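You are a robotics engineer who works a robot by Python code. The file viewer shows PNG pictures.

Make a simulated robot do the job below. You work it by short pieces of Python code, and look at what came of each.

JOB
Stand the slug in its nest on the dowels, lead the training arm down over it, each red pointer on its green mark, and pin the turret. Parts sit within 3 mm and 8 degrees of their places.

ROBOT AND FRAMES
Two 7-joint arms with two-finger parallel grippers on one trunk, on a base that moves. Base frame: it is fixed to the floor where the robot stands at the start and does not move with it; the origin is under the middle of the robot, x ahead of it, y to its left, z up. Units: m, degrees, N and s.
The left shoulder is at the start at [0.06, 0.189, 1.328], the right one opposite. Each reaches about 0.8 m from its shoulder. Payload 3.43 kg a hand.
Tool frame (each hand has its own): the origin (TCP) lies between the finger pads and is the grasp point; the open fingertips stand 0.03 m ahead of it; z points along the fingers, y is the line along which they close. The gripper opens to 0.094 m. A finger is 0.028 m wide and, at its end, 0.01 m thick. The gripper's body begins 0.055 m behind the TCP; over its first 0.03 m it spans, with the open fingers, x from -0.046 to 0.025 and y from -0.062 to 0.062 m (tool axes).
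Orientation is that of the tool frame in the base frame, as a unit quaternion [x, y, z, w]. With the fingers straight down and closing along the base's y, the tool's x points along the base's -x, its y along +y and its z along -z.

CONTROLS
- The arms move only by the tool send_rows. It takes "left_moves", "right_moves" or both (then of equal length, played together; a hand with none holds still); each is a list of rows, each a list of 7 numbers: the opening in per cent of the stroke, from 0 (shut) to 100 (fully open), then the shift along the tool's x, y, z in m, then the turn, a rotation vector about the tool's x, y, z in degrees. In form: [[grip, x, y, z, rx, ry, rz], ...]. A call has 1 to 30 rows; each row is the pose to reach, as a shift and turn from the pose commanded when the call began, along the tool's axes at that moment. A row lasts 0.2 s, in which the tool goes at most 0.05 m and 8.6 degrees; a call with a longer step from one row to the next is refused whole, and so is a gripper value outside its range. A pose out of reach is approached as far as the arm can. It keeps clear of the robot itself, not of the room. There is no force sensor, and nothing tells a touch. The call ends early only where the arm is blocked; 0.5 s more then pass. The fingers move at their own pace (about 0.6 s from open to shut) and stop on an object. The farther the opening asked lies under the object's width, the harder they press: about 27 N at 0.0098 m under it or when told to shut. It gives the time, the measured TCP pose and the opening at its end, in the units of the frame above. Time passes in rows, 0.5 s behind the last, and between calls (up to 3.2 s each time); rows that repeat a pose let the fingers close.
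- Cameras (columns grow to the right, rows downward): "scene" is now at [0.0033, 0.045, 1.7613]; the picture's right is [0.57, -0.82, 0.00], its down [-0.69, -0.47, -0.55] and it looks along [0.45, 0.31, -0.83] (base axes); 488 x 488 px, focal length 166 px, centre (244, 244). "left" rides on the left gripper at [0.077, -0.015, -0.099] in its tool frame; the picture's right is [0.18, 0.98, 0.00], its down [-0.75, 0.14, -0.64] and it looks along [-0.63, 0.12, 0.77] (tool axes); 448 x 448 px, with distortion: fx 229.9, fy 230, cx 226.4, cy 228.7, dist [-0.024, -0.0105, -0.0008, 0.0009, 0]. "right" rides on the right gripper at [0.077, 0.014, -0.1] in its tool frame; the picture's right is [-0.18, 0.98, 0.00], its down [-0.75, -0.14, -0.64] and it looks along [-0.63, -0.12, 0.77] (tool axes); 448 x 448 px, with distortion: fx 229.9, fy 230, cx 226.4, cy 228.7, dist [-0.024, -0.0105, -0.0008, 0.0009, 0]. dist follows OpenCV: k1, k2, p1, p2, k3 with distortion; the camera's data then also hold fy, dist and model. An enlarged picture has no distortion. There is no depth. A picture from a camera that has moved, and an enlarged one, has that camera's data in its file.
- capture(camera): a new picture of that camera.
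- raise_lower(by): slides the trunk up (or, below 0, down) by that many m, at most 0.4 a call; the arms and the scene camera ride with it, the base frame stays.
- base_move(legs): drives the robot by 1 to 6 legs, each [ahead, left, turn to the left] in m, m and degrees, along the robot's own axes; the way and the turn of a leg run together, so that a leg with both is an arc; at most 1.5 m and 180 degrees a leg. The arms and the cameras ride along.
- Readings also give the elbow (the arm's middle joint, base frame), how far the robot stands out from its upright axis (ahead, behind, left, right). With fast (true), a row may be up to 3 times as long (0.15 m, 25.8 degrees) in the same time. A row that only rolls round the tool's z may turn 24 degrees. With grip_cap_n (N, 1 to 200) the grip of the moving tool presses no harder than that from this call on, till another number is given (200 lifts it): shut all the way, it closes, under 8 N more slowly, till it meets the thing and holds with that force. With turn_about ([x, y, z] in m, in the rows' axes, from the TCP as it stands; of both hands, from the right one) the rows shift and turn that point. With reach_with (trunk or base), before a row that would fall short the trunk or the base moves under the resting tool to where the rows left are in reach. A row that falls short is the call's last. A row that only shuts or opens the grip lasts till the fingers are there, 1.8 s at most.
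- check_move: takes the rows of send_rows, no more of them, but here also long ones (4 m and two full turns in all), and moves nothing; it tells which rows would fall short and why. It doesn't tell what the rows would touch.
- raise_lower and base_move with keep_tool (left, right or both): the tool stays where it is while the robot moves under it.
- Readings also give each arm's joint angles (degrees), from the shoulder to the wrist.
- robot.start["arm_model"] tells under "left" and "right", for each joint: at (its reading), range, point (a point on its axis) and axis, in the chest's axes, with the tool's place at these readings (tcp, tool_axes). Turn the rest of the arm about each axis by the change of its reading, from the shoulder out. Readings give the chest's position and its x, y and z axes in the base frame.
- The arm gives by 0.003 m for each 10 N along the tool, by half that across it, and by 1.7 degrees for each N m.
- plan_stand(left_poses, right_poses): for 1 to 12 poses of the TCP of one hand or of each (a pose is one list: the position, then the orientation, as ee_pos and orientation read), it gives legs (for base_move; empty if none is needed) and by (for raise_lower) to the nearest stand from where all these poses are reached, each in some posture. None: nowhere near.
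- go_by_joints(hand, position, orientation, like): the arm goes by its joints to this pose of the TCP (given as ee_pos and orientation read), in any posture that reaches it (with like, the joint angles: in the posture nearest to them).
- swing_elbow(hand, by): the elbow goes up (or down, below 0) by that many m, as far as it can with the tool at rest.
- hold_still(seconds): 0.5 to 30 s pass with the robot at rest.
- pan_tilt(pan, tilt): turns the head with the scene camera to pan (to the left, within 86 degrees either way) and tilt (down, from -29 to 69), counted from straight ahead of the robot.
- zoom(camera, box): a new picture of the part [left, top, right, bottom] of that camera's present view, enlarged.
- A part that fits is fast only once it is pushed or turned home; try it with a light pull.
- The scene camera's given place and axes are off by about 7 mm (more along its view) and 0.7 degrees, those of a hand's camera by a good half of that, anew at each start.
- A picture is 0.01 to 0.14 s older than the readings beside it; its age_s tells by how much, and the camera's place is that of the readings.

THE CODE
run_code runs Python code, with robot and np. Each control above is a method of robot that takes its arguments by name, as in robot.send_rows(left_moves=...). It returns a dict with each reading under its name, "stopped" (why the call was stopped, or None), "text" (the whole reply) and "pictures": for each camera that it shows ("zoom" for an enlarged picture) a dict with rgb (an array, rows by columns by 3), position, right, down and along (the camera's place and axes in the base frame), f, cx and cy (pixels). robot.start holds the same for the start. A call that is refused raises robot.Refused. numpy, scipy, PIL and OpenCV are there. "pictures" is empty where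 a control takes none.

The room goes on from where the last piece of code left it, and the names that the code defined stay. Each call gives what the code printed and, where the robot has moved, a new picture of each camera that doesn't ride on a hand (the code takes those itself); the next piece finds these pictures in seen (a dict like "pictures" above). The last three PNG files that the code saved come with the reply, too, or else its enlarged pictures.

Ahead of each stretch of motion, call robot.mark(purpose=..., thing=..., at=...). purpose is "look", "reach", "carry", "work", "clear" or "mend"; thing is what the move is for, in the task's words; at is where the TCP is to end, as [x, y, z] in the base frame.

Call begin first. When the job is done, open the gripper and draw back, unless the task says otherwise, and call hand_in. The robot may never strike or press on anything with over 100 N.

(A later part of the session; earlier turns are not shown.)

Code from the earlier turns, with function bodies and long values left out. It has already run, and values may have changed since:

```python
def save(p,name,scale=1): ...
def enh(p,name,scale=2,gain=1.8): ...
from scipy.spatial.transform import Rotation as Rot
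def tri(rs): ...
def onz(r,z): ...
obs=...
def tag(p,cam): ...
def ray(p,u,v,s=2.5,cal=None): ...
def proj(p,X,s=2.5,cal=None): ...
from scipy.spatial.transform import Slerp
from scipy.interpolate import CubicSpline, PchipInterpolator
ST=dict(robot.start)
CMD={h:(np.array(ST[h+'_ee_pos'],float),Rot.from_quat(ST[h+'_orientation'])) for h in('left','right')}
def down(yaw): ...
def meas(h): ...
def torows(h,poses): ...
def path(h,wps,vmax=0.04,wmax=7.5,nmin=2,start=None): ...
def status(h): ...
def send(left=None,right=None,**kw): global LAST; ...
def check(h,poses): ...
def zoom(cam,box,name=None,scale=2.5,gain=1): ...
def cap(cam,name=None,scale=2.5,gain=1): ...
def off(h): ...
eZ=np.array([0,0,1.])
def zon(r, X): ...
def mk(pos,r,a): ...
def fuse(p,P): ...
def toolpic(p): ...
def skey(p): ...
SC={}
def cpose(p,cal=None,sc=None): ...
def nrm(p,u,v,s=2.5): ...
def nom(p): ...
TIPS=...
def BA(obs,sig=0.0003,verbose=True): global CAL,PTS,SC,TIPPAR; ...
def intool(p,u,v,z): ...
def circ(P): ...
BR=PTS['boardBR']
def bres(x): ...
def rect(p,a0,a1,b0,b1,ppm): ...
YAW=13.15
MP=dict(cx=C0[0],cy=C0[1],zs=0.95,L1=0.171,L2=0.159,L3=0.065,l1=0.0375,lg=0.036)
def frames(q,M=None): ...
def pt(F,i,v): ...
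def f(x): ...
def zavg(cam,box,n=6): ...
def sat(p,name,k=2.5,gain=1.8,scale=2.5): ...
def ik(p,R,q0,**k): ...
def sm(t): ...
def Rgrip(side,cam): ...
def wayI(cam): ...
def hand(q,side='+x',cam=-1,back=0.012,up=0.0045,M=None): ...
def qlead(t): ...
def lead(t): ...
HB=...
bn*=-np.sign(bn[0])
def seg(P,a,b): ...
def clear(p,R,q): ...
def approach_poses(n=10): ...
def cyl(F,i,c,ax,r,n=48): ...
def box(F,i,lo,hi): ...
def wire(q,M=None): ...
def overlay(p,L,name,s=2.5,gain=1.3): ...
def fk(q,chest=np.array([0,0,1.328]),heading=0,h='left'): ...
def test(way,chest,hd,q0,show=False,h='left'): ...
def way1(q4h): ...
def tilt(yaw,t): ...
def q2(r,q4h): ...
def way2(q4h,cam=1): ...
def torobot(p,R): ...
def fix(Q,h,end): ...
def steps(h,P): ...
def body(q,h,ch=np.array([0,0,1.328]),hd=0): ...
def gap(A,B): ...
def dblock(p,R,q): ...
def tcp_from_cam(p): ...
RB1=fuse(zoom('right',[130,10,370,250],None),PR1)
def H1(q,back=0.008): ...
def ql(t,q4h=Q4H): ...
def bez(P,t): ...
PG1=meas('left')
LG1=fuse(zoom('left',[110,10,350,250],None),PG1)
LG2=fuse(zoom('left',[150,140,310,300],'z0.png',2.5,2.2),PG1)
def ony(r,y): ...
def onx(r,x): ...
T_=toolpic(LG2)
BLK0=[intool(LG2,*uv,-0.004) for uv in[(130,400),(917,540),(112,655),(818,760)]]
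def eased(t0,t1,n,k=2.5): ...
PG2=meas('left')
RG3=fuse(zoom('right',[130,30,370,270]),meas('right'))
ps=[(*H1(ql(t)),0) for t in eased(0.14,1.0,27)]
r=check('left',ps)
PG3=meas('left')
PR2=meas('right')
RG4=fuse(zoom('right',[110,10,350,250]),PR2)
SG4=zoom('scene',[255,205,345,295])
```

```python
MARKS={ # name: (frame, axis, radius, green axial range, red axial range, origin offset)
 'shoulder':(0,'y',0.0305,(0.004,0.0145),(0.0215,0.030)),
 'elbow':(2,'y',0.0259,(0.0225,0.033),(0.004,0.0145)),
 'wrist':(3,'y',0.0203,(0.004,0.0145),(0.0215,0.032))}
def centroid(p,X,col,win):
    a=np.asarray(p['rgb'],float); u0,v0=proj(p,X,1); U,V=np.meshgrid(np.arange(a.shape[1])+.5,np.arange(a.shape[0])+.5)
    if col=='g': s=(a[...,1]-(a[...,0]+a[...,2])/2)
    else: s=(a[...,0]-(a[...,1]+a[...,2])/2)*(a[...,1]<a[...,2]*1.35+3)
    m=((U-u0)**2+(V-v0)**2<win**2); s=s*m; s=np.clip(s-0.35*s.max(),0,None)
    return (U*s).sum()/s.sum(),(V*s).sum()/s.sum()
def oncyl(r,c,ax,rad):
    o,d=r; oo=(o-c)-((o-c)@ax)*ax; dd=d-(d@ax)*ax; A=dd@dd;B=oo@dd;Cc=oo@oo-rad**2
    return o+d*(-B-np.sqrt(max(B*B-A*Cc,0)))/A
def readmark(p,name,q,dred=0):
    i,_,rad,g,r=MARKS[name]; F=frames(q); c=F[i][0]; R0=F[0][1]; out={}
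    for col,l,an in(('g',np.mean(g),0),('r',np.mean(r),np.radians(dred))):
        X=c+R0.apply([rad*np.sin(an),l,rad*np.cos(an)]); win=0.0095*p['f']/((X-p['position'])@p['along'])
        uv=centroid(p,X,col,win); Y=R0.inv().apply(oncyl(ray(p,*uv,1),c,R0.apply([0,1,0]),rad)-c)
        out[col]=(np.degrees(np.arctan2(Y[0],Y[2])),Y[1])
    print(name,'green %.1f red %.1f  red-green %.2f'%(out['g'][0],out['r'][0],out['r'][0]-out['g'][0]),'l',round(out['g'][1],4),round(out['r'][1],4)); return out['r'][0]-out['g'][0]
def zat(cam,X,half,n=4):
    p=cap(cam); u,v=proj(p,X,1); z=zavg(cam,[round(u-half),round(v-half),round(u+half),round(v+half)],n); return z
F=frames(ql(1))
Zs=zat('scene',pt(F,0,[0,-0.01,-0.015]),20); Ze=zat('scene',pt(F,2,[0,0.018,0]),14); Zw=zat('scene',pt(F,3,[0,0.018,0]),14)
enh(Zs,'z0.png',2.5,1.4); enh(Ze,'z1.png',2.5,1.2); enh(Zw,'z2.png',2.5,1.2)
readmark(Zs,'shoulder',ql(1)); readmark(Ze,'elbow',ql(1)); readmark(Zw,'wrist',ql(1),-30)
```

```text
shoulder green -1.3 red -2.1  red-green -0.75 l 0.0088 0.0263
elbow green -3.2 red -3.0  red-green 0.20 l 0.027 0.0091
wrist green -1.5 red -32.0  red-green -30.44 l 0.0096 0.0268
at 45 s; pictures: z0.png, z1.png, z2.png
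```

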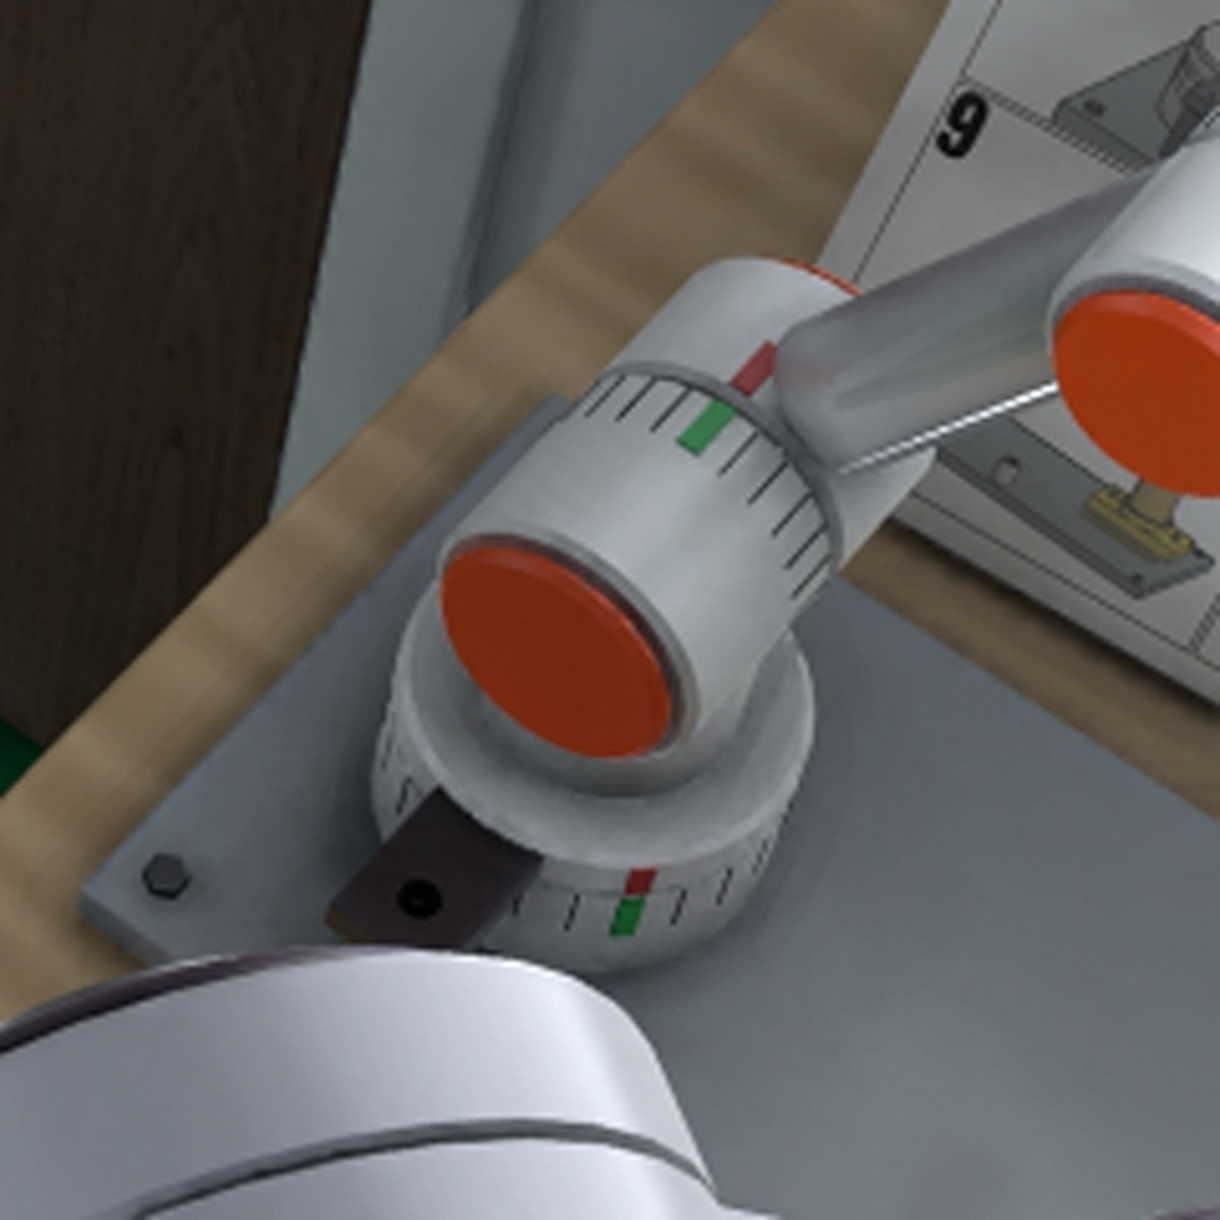

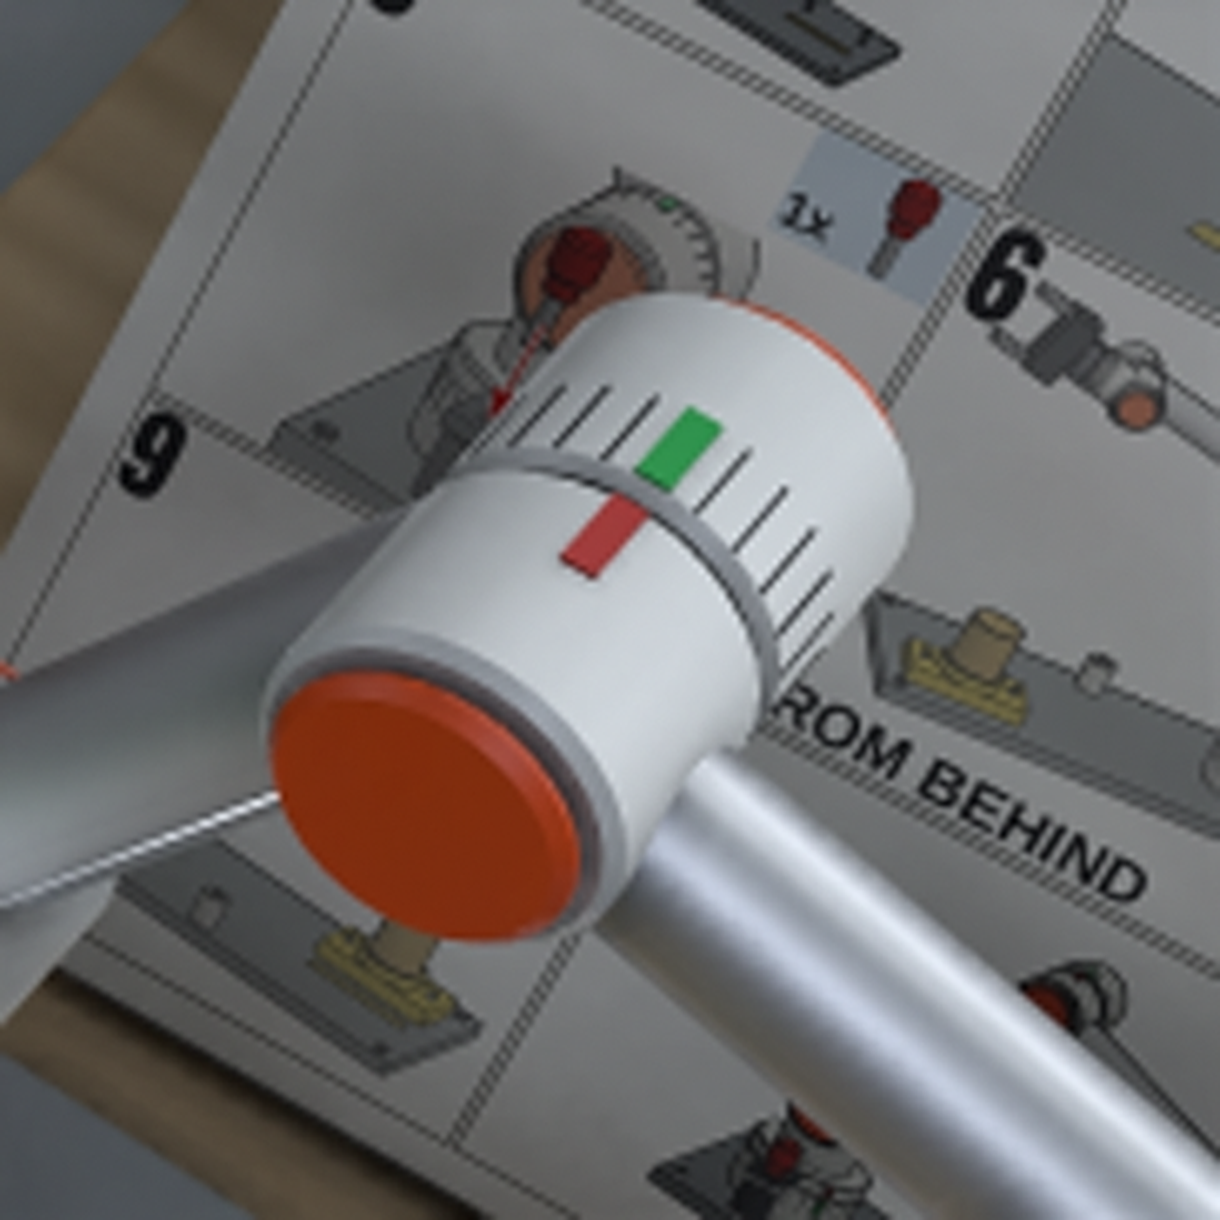

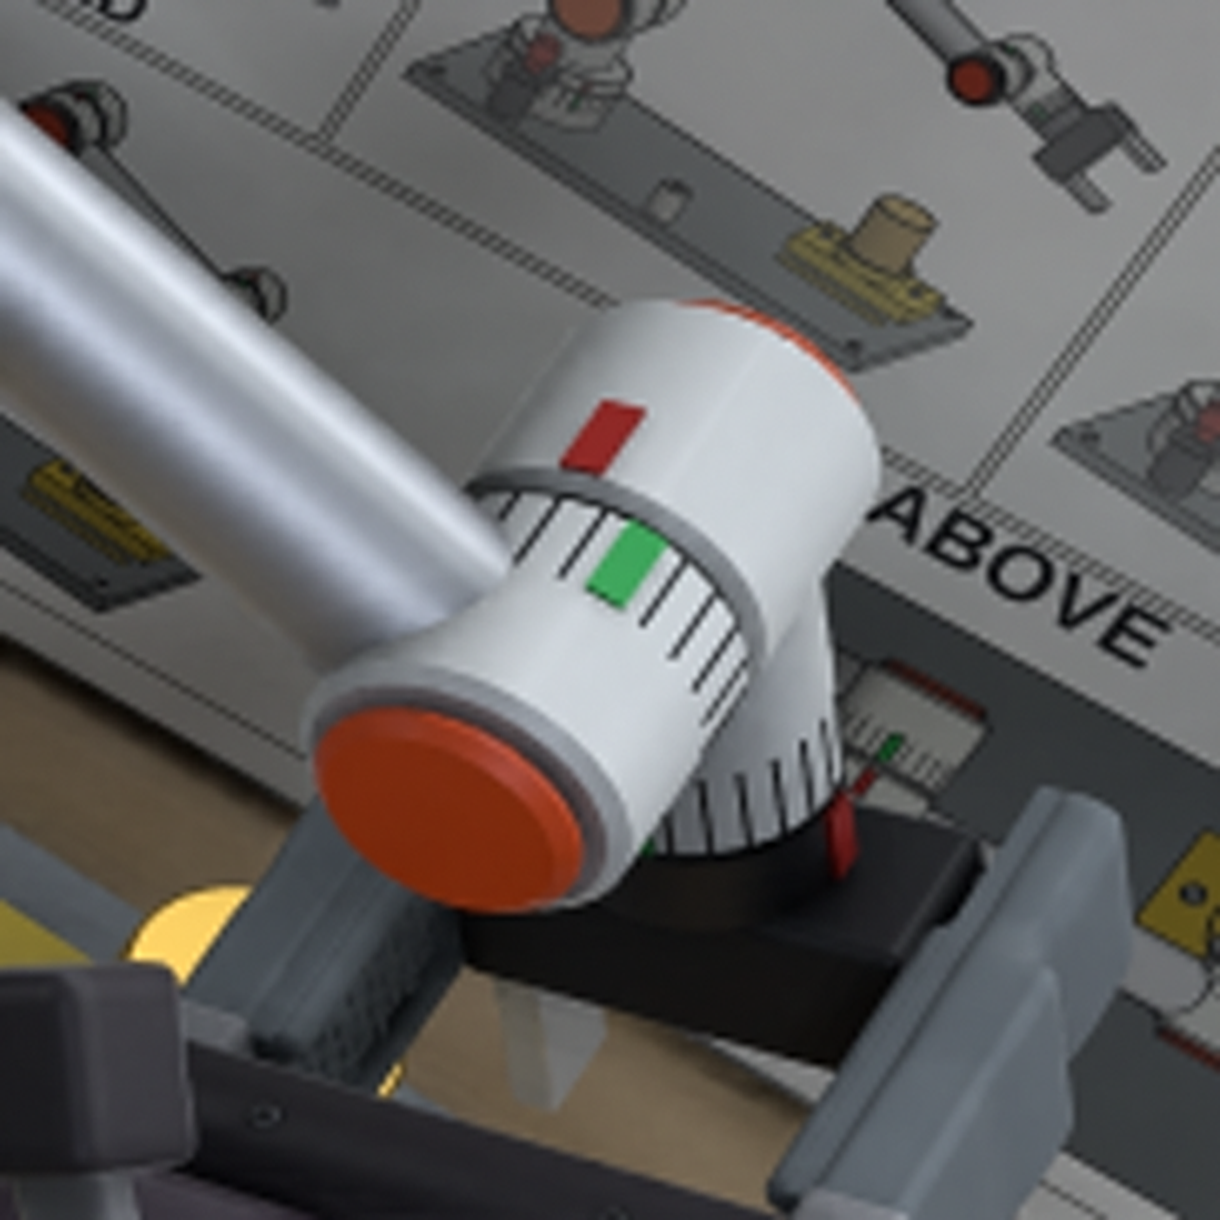

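```python
CH=np.array([-0.0165,0.283,1.3285]); HD=19.9
pinxy=PTS['pintop']
for n,uv in dict(knobLow=(597,232),neckLow=(593,200),holderTop=(590,205),base=(584,130)).items(): print(n,zon(ray(RB1,*uv),pinxy))
TILT=25; Rp=tilt(YAW,TILT); zp=Rp.apply([0,0,1])
def pinpose(knob): return np.array(knob)-zp*0.021,Rp
KN=np.array([pinxy[0],pinxy[1],0.9035])
hovp=pinpose(KN+eZ*0.0)[0]-zp*0.05
def H2(q,back=0.036): return hand(q,'-x',1,back,0.0035)
qL=np.array(ST['left_joint angles']); g,Rg=CMD['left']; zg=Rg.apply([0,0,1])
qb,e=ik(g-zg*0.06,Rg,qL,chest=CH,heading=HD); qh,e2=ik(hovp,Rp,np.array([-20,55,30,85,20,-22,0.]),chest=CH,heading=HD); print(qb,e,qh,e2)
mid=(qb+qh)/2+[0,-9,0,7,0,0,0]
QL=PchipInterpolator([0,0.5,1],[qb,mid,qh])
wp=[(*fk(QL(t),CH,HD)[:2],88-43*t) for t in np.linspace(0,1,13)]; wp[0]=(g-zg*0.06,Rg,88); wp[-1]=(hovp,Rp,45)
psL=path('left',wp,vmax=0.03,wmax=7.7,start=(g,Rg,88)); n=len(psL); print(n)
pr,Rr=H2(ql(1),0.085)
psR=[(CMD['right'][0]+(pr-CMD['right'][0])*sm((i+1-n*0.45)/(n*0.55)),Slerp([0,1],Rot.concatenate([CMD['right'][1],Rr]))(sm((i+1-n*0.45)/(n*0.55))),55) for i in range(n)]
HBL=HB.copy()
for (p,R,gg),(p2,_,_) in list(zip(psL,psR))[::2]:
    P=p+R.apply(HB); print(p,clear(p,R,ql(1)),dblock(p,R,ql(1)),'pin',round(seg(P,pinxy,pinxy-eZ*0.05),3),'R',round(np.linalg.norm(P-p2,axis=1).min(),3))
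r=robot.check_move(left_moves=torows('left',psL),right_moves=torows('right',psR)); print(r['text'])
```

```text
knobLow [0.426 0.506 0.895]
neckLow [0.4259 0.506  0.8846]
holderTop [0.4271 0.5064 0.8858]
base [0.426  0.506  0.8621]
[ -45.7423   75.5607   42.8119   53.1068   39.3032  -83.3526 -155.3035] 0.0032397054695567297 [-19.7912  49.2217  32.8351  93.4755  15.4627 -20.6282  -2.625 ] 0.001987332468394472
25
[0.5312 0.3819 1.0003] (np.float64(0.128), np.float64(0.053), np.float64(0.927)) 0.049 pin 0.109 R 0.13
[0.4915 0.3731 1.0005] (np.float64(0.163), np.float64(0.052), np.float64(0.927)) 0.062 pin 0.111 R 0.14
[0.5057 0.3827 1.013 ] (np.float64(0.154), np.float64(0.032), np.float64(0.94)) 0.051 pin 0.109 R 0.135
[0.5134 0.3936 1.0229] (np.float64(0.152), np.float64(0.012), np.float64(0.956)) 0.045 pin 0.109 R 0.117
[0.515  0.4059 1.029 ] (np.float64(0.155), np.float64(-0.01), np.float64(0.973)) 0.044 pin 0.111 R 0.121
[0.5115 0.4193 1.029 ] (np.float64(0.158), np.float64(-0.01), np.float64(0.974)) 0.048 pin 0.112 R 0.142
[0.5015 0.4332 1.022 ] (np.float64(0.165), np.float64(0.0), np.float64(0.965)) 0.059 pin 0.114 R 0.169
[0.4867 0.447  1.0098] (np.float64(0.165), np.float64(0.026), np.float64(0.953)) 0.076 pin 0.099 R 0.191
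[0.4693 0.46   0.9984] (np.float64(0.166), np.float64(0.017), np.float64(0.945)) 0.092 pin 0.085 R 0.181
[0.4501 0.472  0.9884] (np.float64(0.17), np.float64(0.018), np.float64(0.94)) 0.108 pin 0.074 R 0.176
[0.4299 0.4832 0.9796] (np.float64(0.18), np.float64(0.025), np.float64(0.937)) 0.125 pin 0.057 R 0.176
[0.4096 0.4935 0.9719] (np.float64(0.194), np.float64(0.043), np.float64(0.936)) 0.14 pin 0.052 R 0.184
[0.3976 0.4995 0.9678] (np.float64(0.204), np.float64(0.056), np.float64(0.935)) 0.144 pin 0.059 R 0.192
every row is in reach
at 45 s; pictures: scene
```

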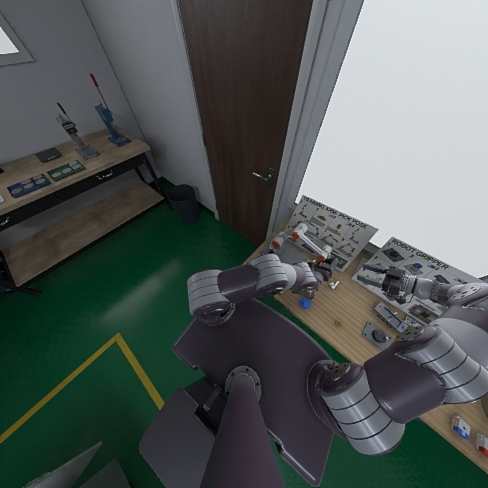

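```python
def grid(lo,hi,n): return np.array(np.meshgrid(*[np.linspace(a,b,k) for a,b,k in zip(lo,hi,n)])).reshape(3,-1).T
def cloud(g,h='left'):
    w=g/100*0.047; s=-1 if h=='left' else 1; a=np.linspace(0,2*np.pi,12,endpoint=False)
    P=[grid([-.014,sg*w,-.055],[.014,sg*(w+.013),.03],(3,2,7)) for sg in(1,-1)]
    P+=[grid([-.025,-.066,-.11],[.025,.066,-.055],(3,7,3)),grid([-.048,-.022,-.10],[-.025,.022,-.06],(2,3,3)),grid([.06,s*.0145-.018,-.125],[.1,s*.0145+.018,-.088],(3,3,3))]
    P+=[np.c_[.047*np.cos(a),.047*np.sin(a),0*a+z] for z in(-.12,-.15,-.19)]
    return np.concatenate(P)
def clear2(p,R,g,q,h='left',skip=()):
    P=p+R.apply(cloud(g,h)); F=frames(q)
    def cy(i,a,b,r):
        A,B=pt(F,i,a),pt(F,i,b); ax=(B-A)/np.linalg.norm(B-A); t=(P-A)@ax; rr=np.linalg.norm(P-A-t[:,None]*ax,axis=1)-r; tt=np.maximum(-t,t-np.linalg.norm(B-A))
        return np.where((rr<0)&(tt<0),np.maximum(rr,tt),np.hypot(np.maximum(rr,0),np.maximum(tt,0))).min()
    L=F[4][1].inv().apply(P-F[4][0])-[0,0,0.015]
    d=dict(sh=cy(0,[0,-.0355,0],[0,.061,0],.03),up=cy(1,[0,.0375,0],[0,.0375,MP['L1']],.016),el=cy(2,[0,-.0235,0],[0,.061,0],.0254),fo=cy(2,[0,0,0],[0,0,MP['L2']],.014),wr=cy(3,[0,-.022,0],[0,.058,0],.02),
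      blk=np.linalg.norm(np.maximum(np.abs(L)-[.029,.012,.027],0),axis=1).min(),pin=seg(P,pinxy-eZ*.01,pinxy-eZ*.05)-.01,slug=seg(P,np.array([.5505,.4227,.902]),np.array([.5505,.4227,.87]))-.025,board=((P-BR)@bn).min(),bench=P[:,2].min()-0.875)
    k=min((k for k in d if k not in skip),key=d.get); return k,round(float(d[k]),3)
PP=PchipInterpolator([0,0.3,0.65,1],[g-zg*0.06,[0.452,0.395,1.0],[0.42,0.455,0.985],hovp])
wp=[(PP(t),fk(QL(t),CH,HD)[1],88-43*min(1,2*t)) for t in np.linspace(0,1,13)]; wp[0]=(g-zg*0.06,Rg,88); wp[-1]=(hovp,Rp,45)
psL=path('left',wp,vmax=0.03,wmax=7.7,start=(g,Rg,88)); n=len(psL); print(n)
psR=[(CMD['right'][0]+(pr-CMD['right'][0])*sm((i+1-n*0.45)/(n*0.55)),Slerp([0,1],Rot.concatenate([CMD['right'][1],Rr]))(sm((i+1-n*0.45)/(n*0.55))),55) for i in range(n)]
q=qL.copy()
for (p,R,gg),(p2,R2,g2) in list(zip(psL,psR))[::2]:
    q,e=ik(p,R,q,chest=CH,heading=HD)
    print(p,clear2(p,R,gg,ql(1)),clear2(p2,R2,g2,ql(1),'right'),round(gap(p+R.apply(cloud(gg)),p2+R2.apply(cloud(g2,'right'))),3),np.round(q))
r=robot.check_move(left_moves=torows('left',psL),right_moves=torows('right',psR)); print(r['text'])
```

```text
25
[0.5338 0.3822 1.0003] ('blk', 0.012) ('blk', 0.127) 0.089 [ -42.   80.   37.   47.   36.  -77. -159.]
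[0.4892 0.373  1.0003] ('blk', 0.03) ('blk', 0.127) 0.102 [ -46.   75.   43.   54.   39.  -83. -154.]
[0.4764 0.3778 1.0003] ('wr', 0.031) ('blk', 0.127) 0.108 [ -46.   68.   48.   58.   39.  -80. -138.]
[0.4639 0.3851 1.0002] ('wr', 0.015) ('blk', 0.127) 0.115 [ -45.   62.   51.   63.   38.  -76. -122.]
[0.4528 0.3942 1.    ] ('wr', 0.008) ('blk', 0.127) 0.127 [ -44.   56.   55.   67.   37.  -71. -107.]
[0.4429 0.407  0.9983] ('wr', 0.021) ('blk', 0.127) 0.147 [-42.  51.  57.  71.  34. -66. -92.]
[0.434  0.4244 0.994 ] ('wr', 0.035) ('blk', 0.122) 0.164 [-38.  46.  59.  74.  30. -60. -78.]
[0.4259 0.4426 0.9888] ('wr', 0.057) ('blk', 0.108) 0.172 [-34.  43.  60.  76.  27. -53. -64.]
[0.4186 0.4577 0.9842] ('pin', 0.057) ('blk', 0.088) 0.171 [-30.  40.  60.  78.  24. -45. -51.]
[0.412  0.4706 0.9798] ('pin', 0.047) ('blk', 0.067) 0.166 [-27.  38.  59.  78.  22. -37. -39.]
[0.4059 0.4825 0.9753] ('pin', 0.039) ('blk', 0.047) 0.163 [-24.  37.  59.  78.  21. -28. -27.]
[0.4005 0.4934 0.9707] ('pin', 0.038) ('blk', 0.034) 0.154 [-21.  36.  58.  76.  22. -19. -16.]
[0.3976 0.4995 0.9678] ('pin', 0.038) ('blk', 0.029) 0.152 [-20.  36.  58.  74.  23. -14. -10.]
every row is in reach
at 45 s; pictures: scene
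```

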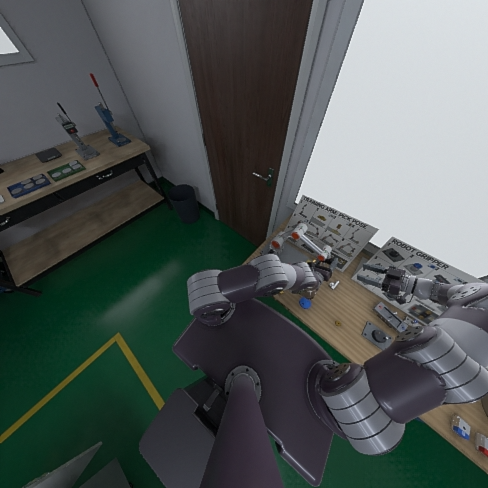

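```python
PP=PchipInterpolator([0,0.3,0.65,1],[g-zg*0.065,[0.432,0.39,0.993],[0.408,0.452,0.982],hovp])
wp=[(PP(t),fk(QL(t),CH,HD)[1],88-43*min(1,2.5*t)) for t in np.linspace(0,1,13)]; wp[0]=(g-zg*0.065,Rg,88); wp[-1]=(hovp,Rp,45)
psL=path('left',wp,vmax=0.03,wmax=7.7,start=(g,Rg,88)); n=len(psL)
psR=[(CMD['right'][0]+(pr-CMD['right'][0])*sm((i+1-n*0.45)/(n*0.55)),Slerp([0,1],Rot.concatenate([CMD['right'][1],Rr]))(sm((i+1-n*0.45)/(n*0.55))),55) for i in range(n)]
cl=[clear2(p,R,gg,ql(1)) for p,R,gg in psL]; print(cl)
r=robot.check_move(left_moves=torows('left',psL),right_moves=torows('right',psR)); print(r['text'])
assert 'every row' in r['text'] and min(c[1] for c in cl[2:])>0.02
robot.mark(purpose='clear',thing='training arm',at=[float(x) for x in g-zg*0.065])
send(left=[(g,Rg,88)])
robot.mark(purpose='reach',thing='pin',at=[float(x) for x in pinpose(KN)[0]])
send(left=psL,right=psR)
PP0=meas('left'); LP0=fuse(cap('left','l.png',2.5,1.3),PP0)
PR3=meas('right'); RG5=fuse(zoom('right',[130,50,330,250]),PR3); overlay(RG5,wire(ql(1)),'o1.png')
SG5=zoom('scene',[255,205,345,295]); overlay(SG5,wire(ql(1)),'o2.png')
```

```text
[('blk', 0.012), ('blk', 0.014), ('blk', 0.034), ('wr', 0.041), ('wr', 0.033), ('wr', 0.028), ('wr', 0.024), ('wr', 0.024), ('wr', 0.028), ('wr', 0.034), ('wr', 0.041), ('wr', 0.044), ('wr', 0.049), ('wr', 0.056), ('bench', 0.062), ('bench', 0.061), ('pin', 0.059), ('pin', 0.052), ('pin', 0.047), ('pin', 0.042), ('pin', 0.04), ('pin', 0.039), ('pin', 0.039), ('pin', 0.038), ('pin', 0.038)]
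every row is in reach
left pos [0.5508 0.3874 1.0003] err mm [ 1.2  0.8 -0. ] rot err [ 0.32 -0.14  0.01] w 0.0819 j [-40.0, 82.5, 34.5, 44.7, 34.5, -75.1, -160.4] elbow [0.2375, 0.3848, 1.2467]
t 46.3 stopped None chest [-0.0165, 0.2812, 1.33]
left pos [0.3999 0.5003 0.9669] err mm [ 2.3  0.8 -0.9] rot err [ 0.23  0.37 -0.03] w 0.0426 j [-20.0, 37.2, 55.7, 75.8, 24.0, -14.2, -11.4] elbow [0.2242, 0.4817, 1.4124]
right pos [0.5757 0.3149 1.0403] err mm [ 1.2 -0.1  0.5] rot err [ 0.01  0.14 -0.23] w 0.0518 j [18.1, 79.7, 5.4, 56.8, -117.4, -73.1, 39.2] elbow [0.4162, 0.1343, 1.335]
t 51.8 stopped None chest [-0.0158, 0.2822, 1.3299]
at 52 s; pictures: scene, l.png, o1.png, o2.png
```

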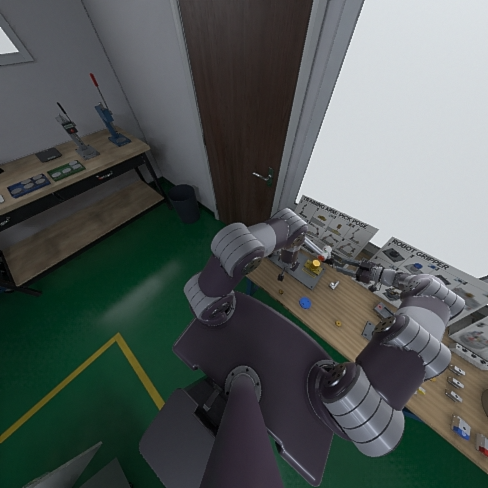

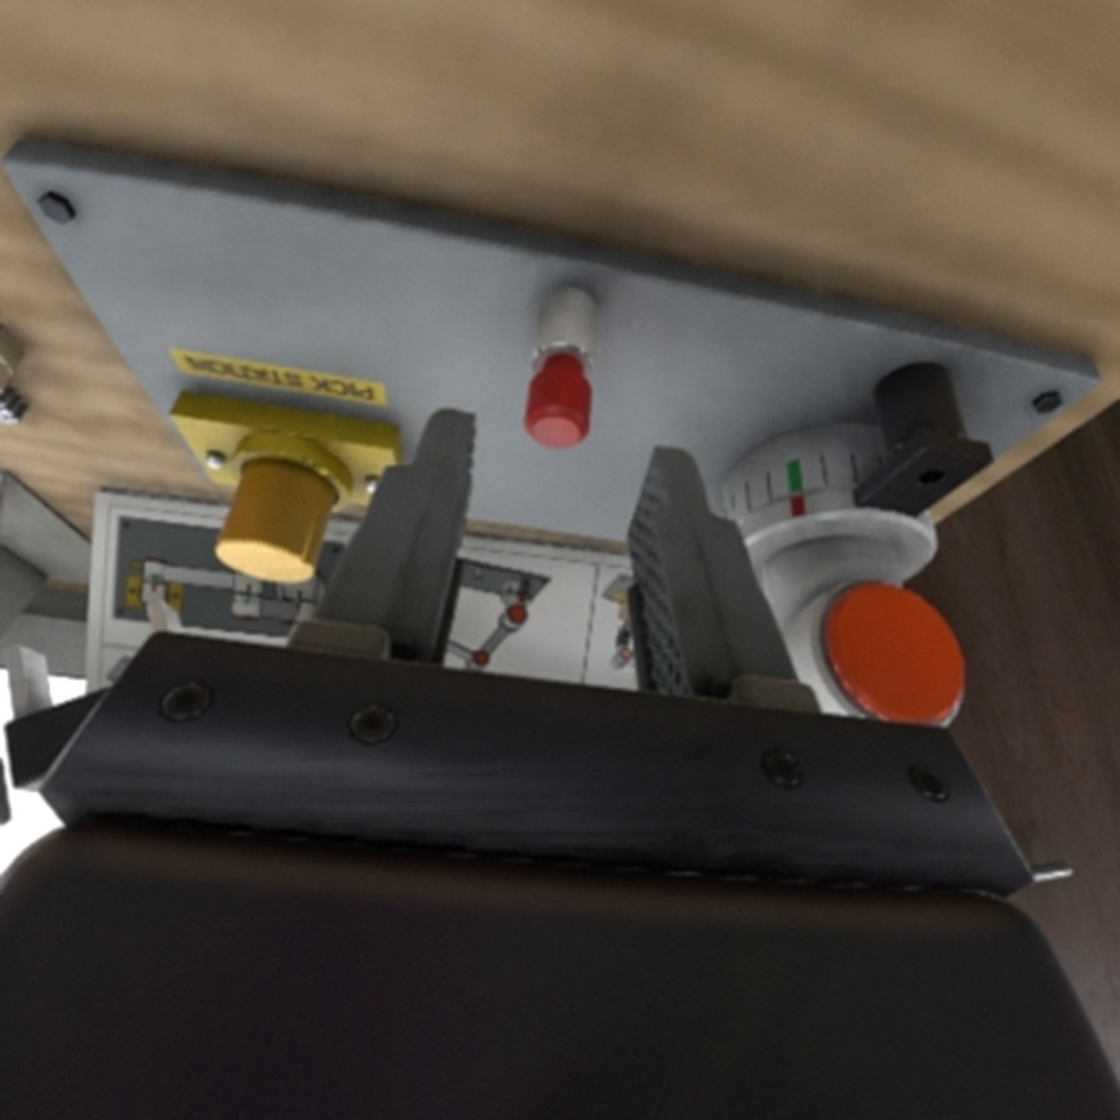

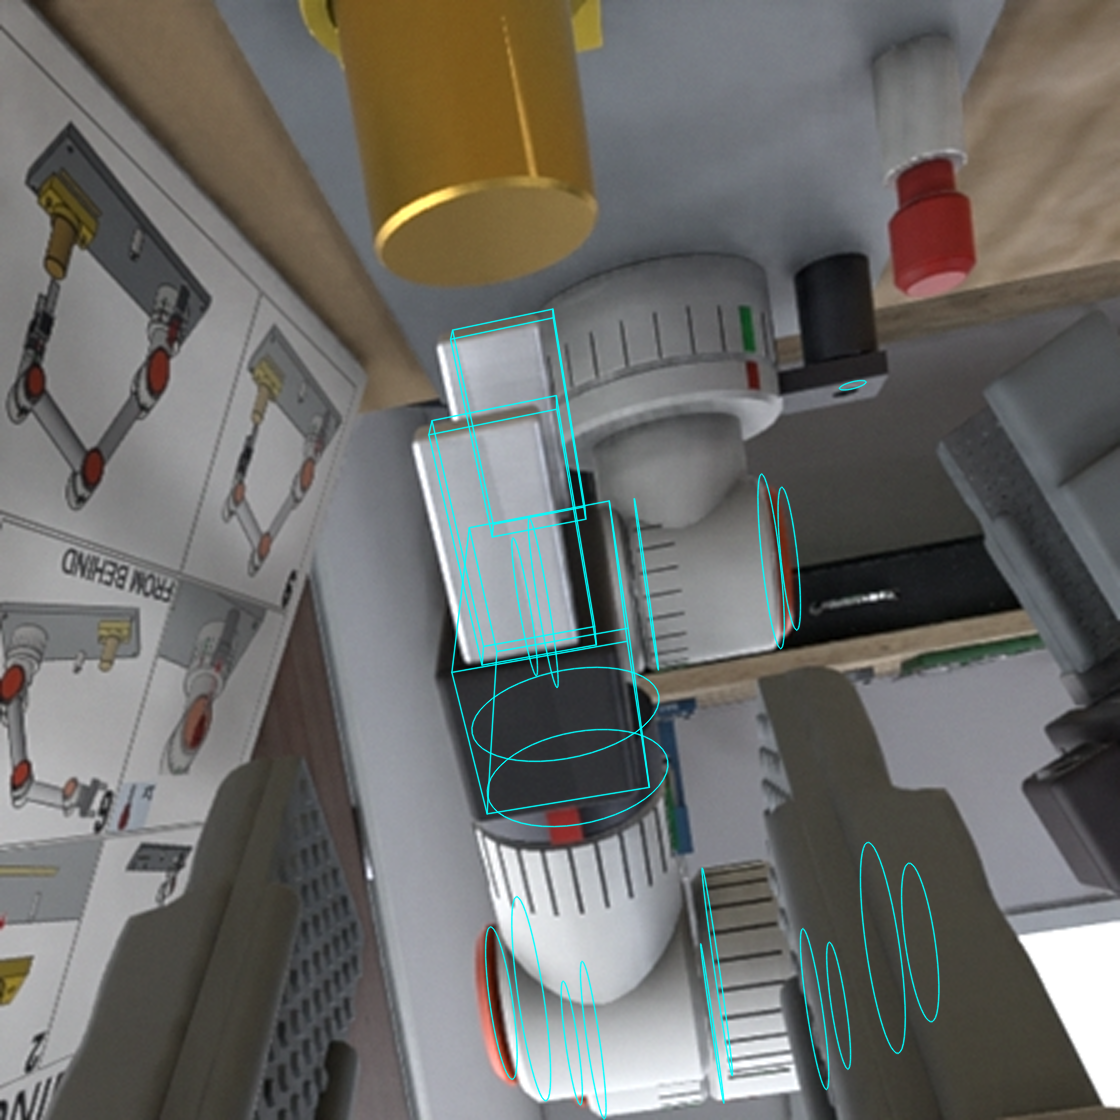

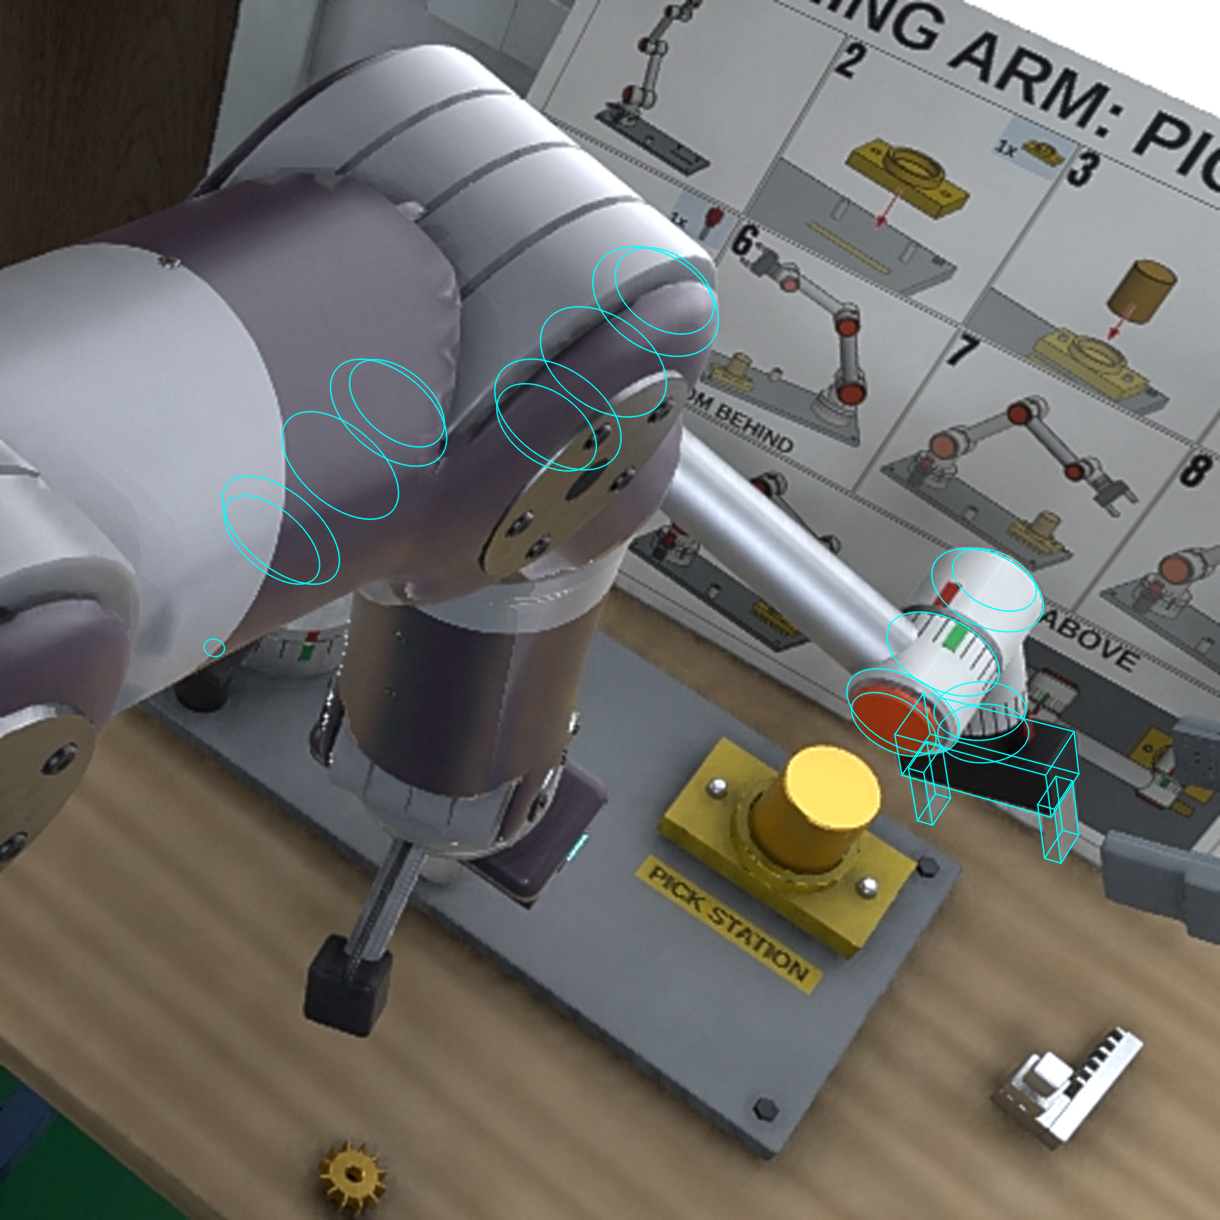

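```python
LP1=fuse(zoom('left',[170,95,280,205],'z0.png',2.5,1.4),PP0)
LP2=fuse(zoom('left',[300,125,430,255],'z1.png',2.5,1.8),PP0)
RG6=fuse(zoom('right',[255,40,335,130],'z2.png',2.5,1.6),PR3)
```

```text
at 52 s; pictures: z0.png, z1.png, z2.png
```

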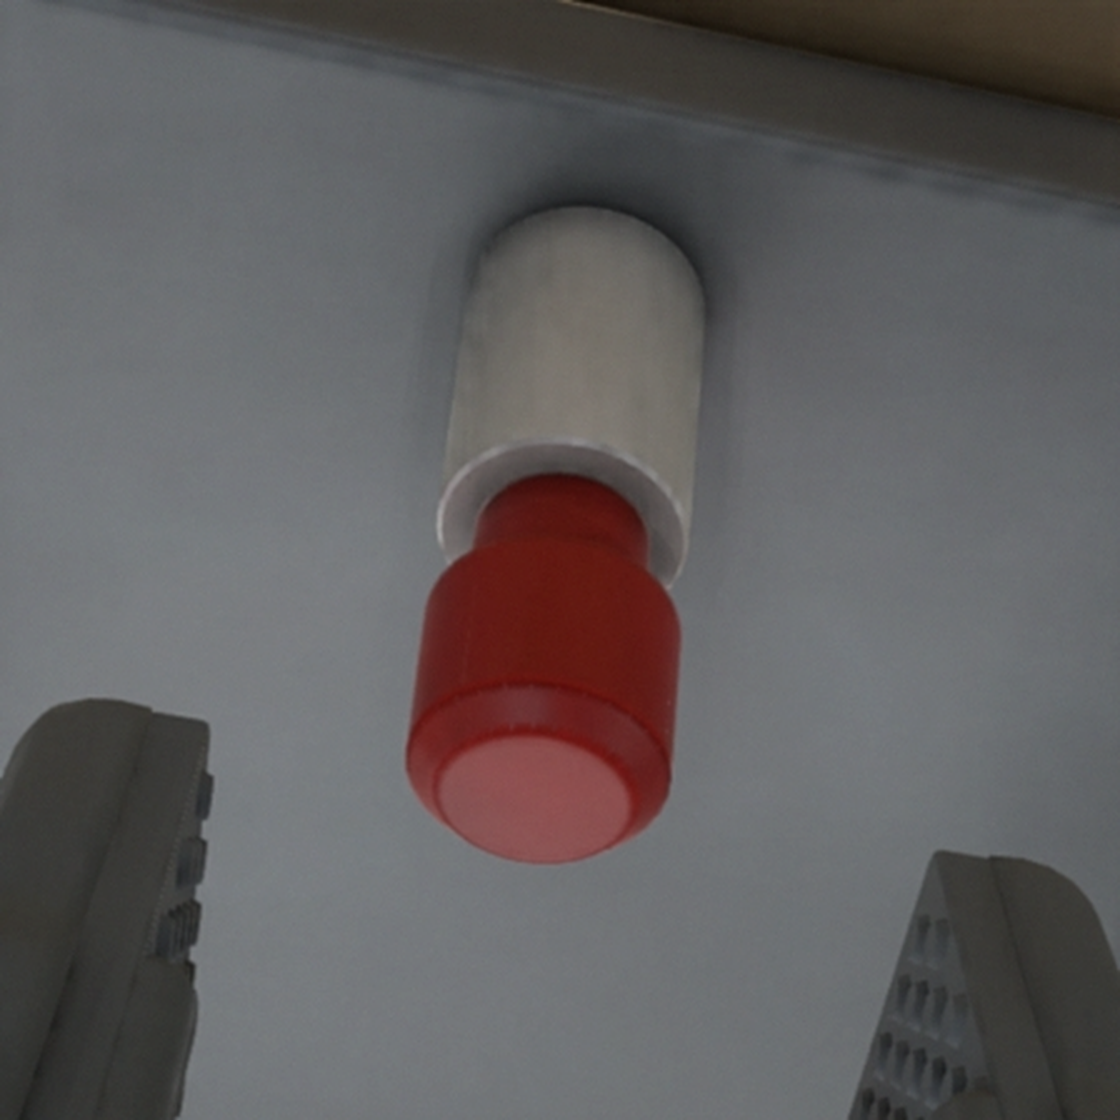

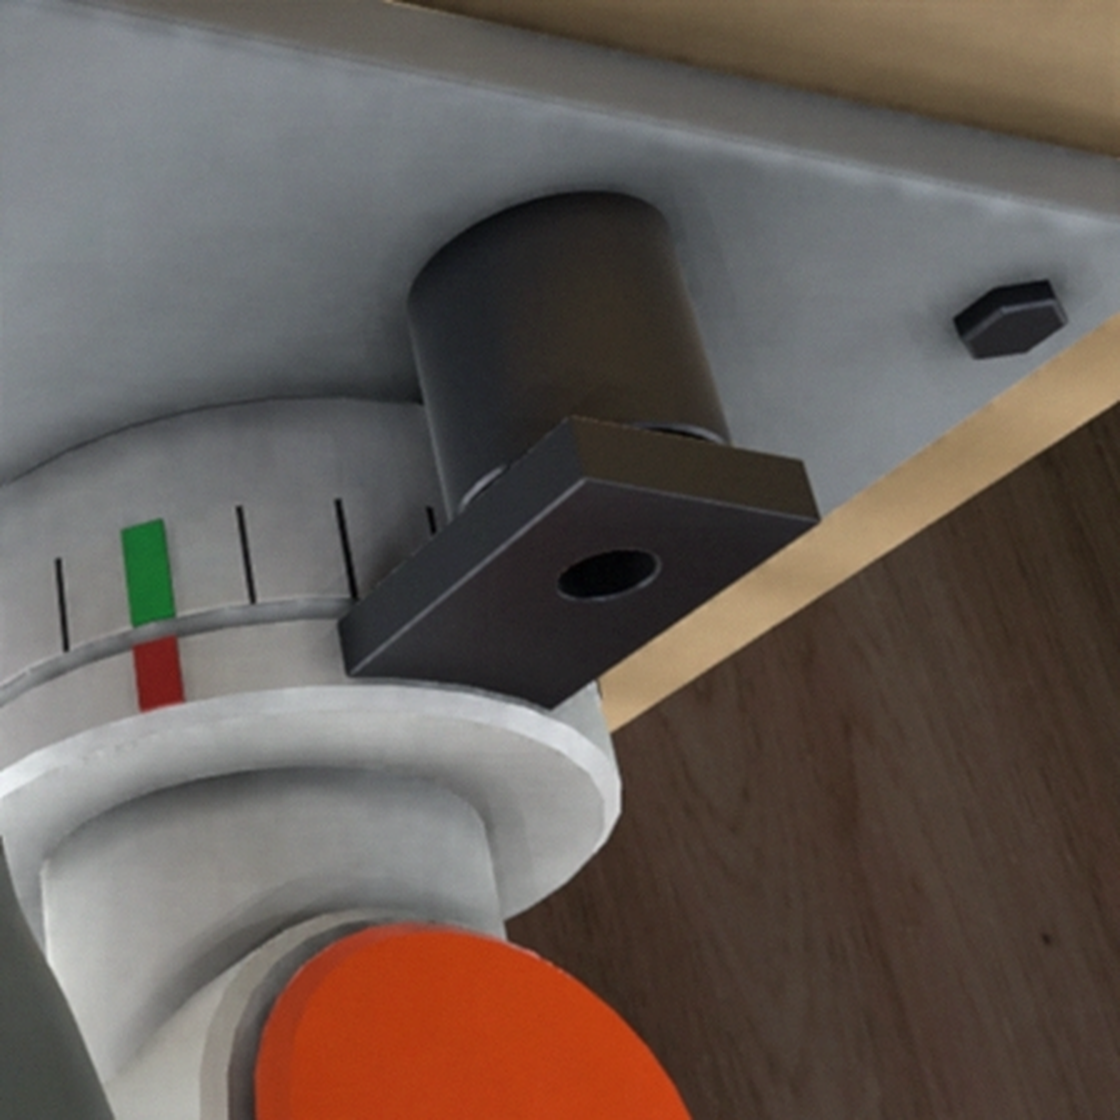

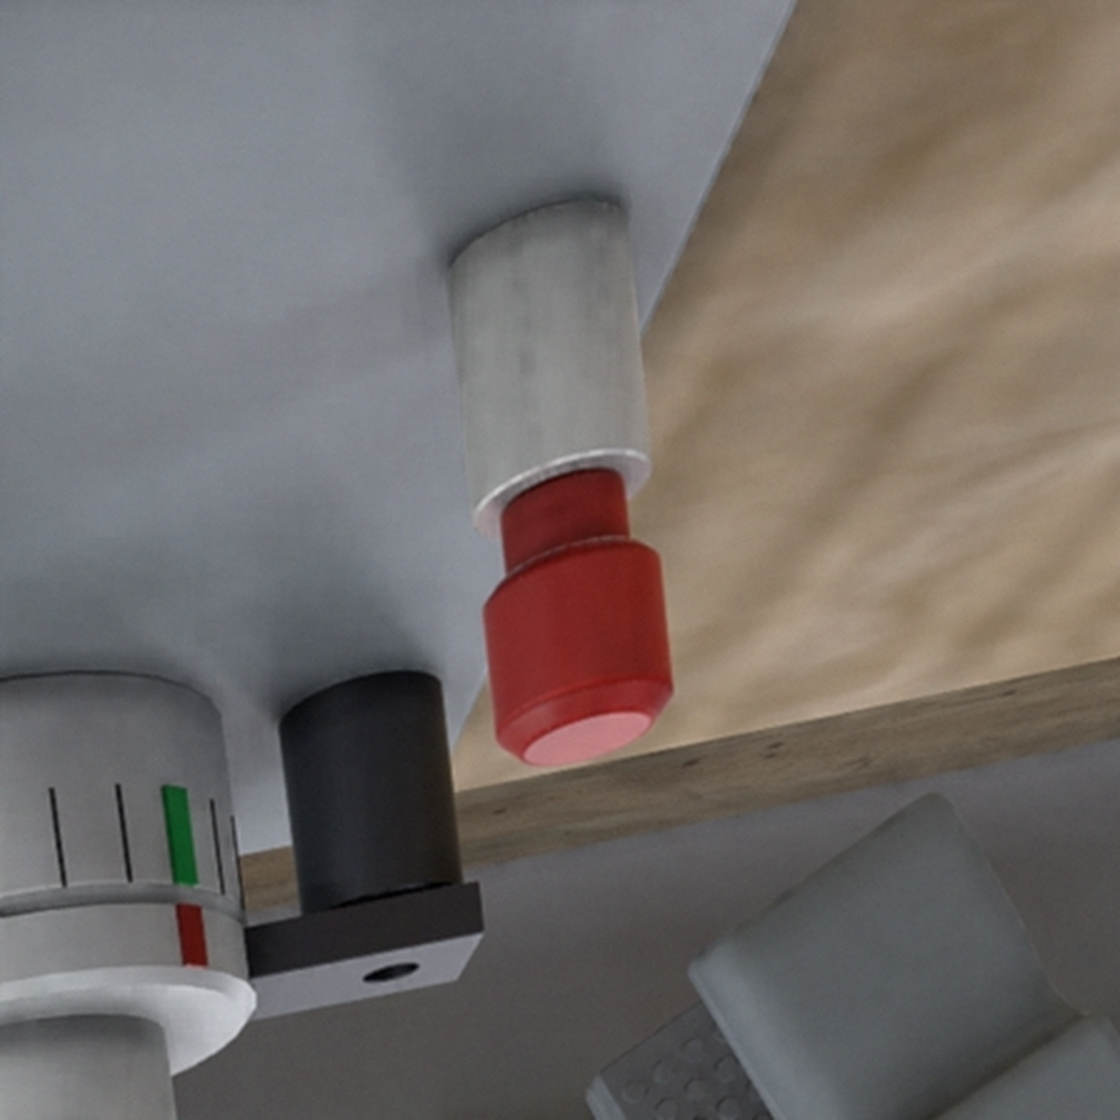

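```python
obs['pintop']+=[(LP1,535,799),(RG6,587,738)]
obs['lug']=[(LP2,610,575),(RG6,391,972),(Zs,420,900)]
obs['lugC']=[(LP2,587,479),(RG6,483,931)]
obs['greenT']+=[(LP2,149,573),(RG6,180,835),(Zs,627,917)]
obs['boltFL']+=[(LP2,1017,330),(Zs,167,874)]
obs['boltFR']+=[(LP0,58,210),(SG5,766,1108)]
obs['boltBR']+=[(SG5,928,866)]
obs['labelFR']+=[(LP0,170,349),(SG5,805,991)]; obs['labelFL']+=[(LP0,383,383),(SG5,637,872)]
obs['dowelR']+=[(LP0,215,462),(SG5,870,885)]
TIPS.append((RG5,0.0518,[(303,757,1,-1),(362,943,-1,-1),(757,678,1,1)]))
TIPS.append((LP1,0.0426,[(209,722,1,-1),(935,850,1,1)]))
BA(obs,verbose=False)
for k in('pintop','lug','lugC','socket','greenT','boltFL','boltFR','dowelL','dowelR'): print(k,PTS[k],np.round(tri([ray(*a) for a in obs[k]])[1]*1000,1))
pinxy=PTS['pintop']
for n,uv in dict(knobTopEdge=(584,716),knobLow=(572,575),neckLow=(565,497),holderTop=(562,492),base=(538,238)).items(): print(n,zon(ray(RG6,*uv),pinxy))
print('left station',SC[skey(LP1)][3:]*1000,'right',SC[skey(RG5)][3:]*1000)
def tcp_fit(p):
    o,R=cpose(p); ot,Rt=cpose(toolpic(p)); Rb=Rot.from_matrix(R@Rt.T); return o-Rb.apply(ot),Rb
for h,p in(('left',LP1),('right',RG5)):
    a,b=tcp_fit(p); print(h,'fitted tcp - cmd',(a-CMD[h][0])*1000,np.degrees((b*CMD[h][1].inv()).as_rotvec()))
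```

```text
scene [-0.1376  0.255   0.0752] [ 2.6287  1.6253 -3.0541]
left [-0.015   0.0402 -0.1929] [2.2677 0.8971 3.0285]
right [0.145  0.3155 0.0087] [-1.3338 -0.3124 -3.8523]
tips [0.0136 0.0008] cost 97.88082696122953
pintop [0.4264 0.5063 0.9124] [0.4 0.2 0.5 0.5 0.6 1.1 0.5 0.6]
lug [0.399  0.6333 0.9019] [0.2 0.1 0.1]
lugC [0.3897 0.6183 0.9016] [0. 0.]
socket [0.3986 0.633  0.8936] [0.2 0.2 0.3 0.2]
greenT [0.439  0.6122 0.8843] [0.2 0.2 0.3 0.7 0.1 0.4 0.2]
boltFL [0.3792 0.6821 0.864 ] [0.1 0.3 0.2 0.1 0.1]
boltFR [0.4571 0.3476 0.864 ] [0.3 0.2 0.2 0.3 0.2]
dowelL [0.5423 0.4579 0.8812] [0.3 0.1 0.2 0.3 0.4]
dowelR [0.5588 0.3876 0.8803] [0.4 0.2 0.4 0.4 0.2 0.3 0.3]
knobTopEdge [0.4266 0.5064 0.9106]
knobLow [0.4264 0.5063 0.8955]
neckLow [0.4263 0.5062 0.8872]
holderTop [0.4266 0.5064 0.8866]
base [0.4264 0.5063 0.8601]
left station [-0.1495  0.1356 -0.5702] right [ 0.163  -0.7265 -0.5086]
left fitted tcp - cmd [ 1.4878  0.6357 -0.6355] [0.0578 0.1901 0.0367]
right fitted tcp - cmd [ 0.2208 -0.1763 -0.3046] [-0.0007  0.0908 -0.1624]
at 52 s; pictures: none, as the robot has not moved
```

```python
RG7=fuse(zoom('right',[190,95,280,225],'z0.png',2.5,2.0),PR3); overlay(RG7,wire(ql(1)),'o1.png',gain=2.0)
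Zb=zat('scene',frames(ql(1))[4][0]+eZ*0.01,14); enh(Zb,'z2.png',2.5,1.6)
```

```text
at 52 s; pictures: z0.png, o1.png, z2.png
```

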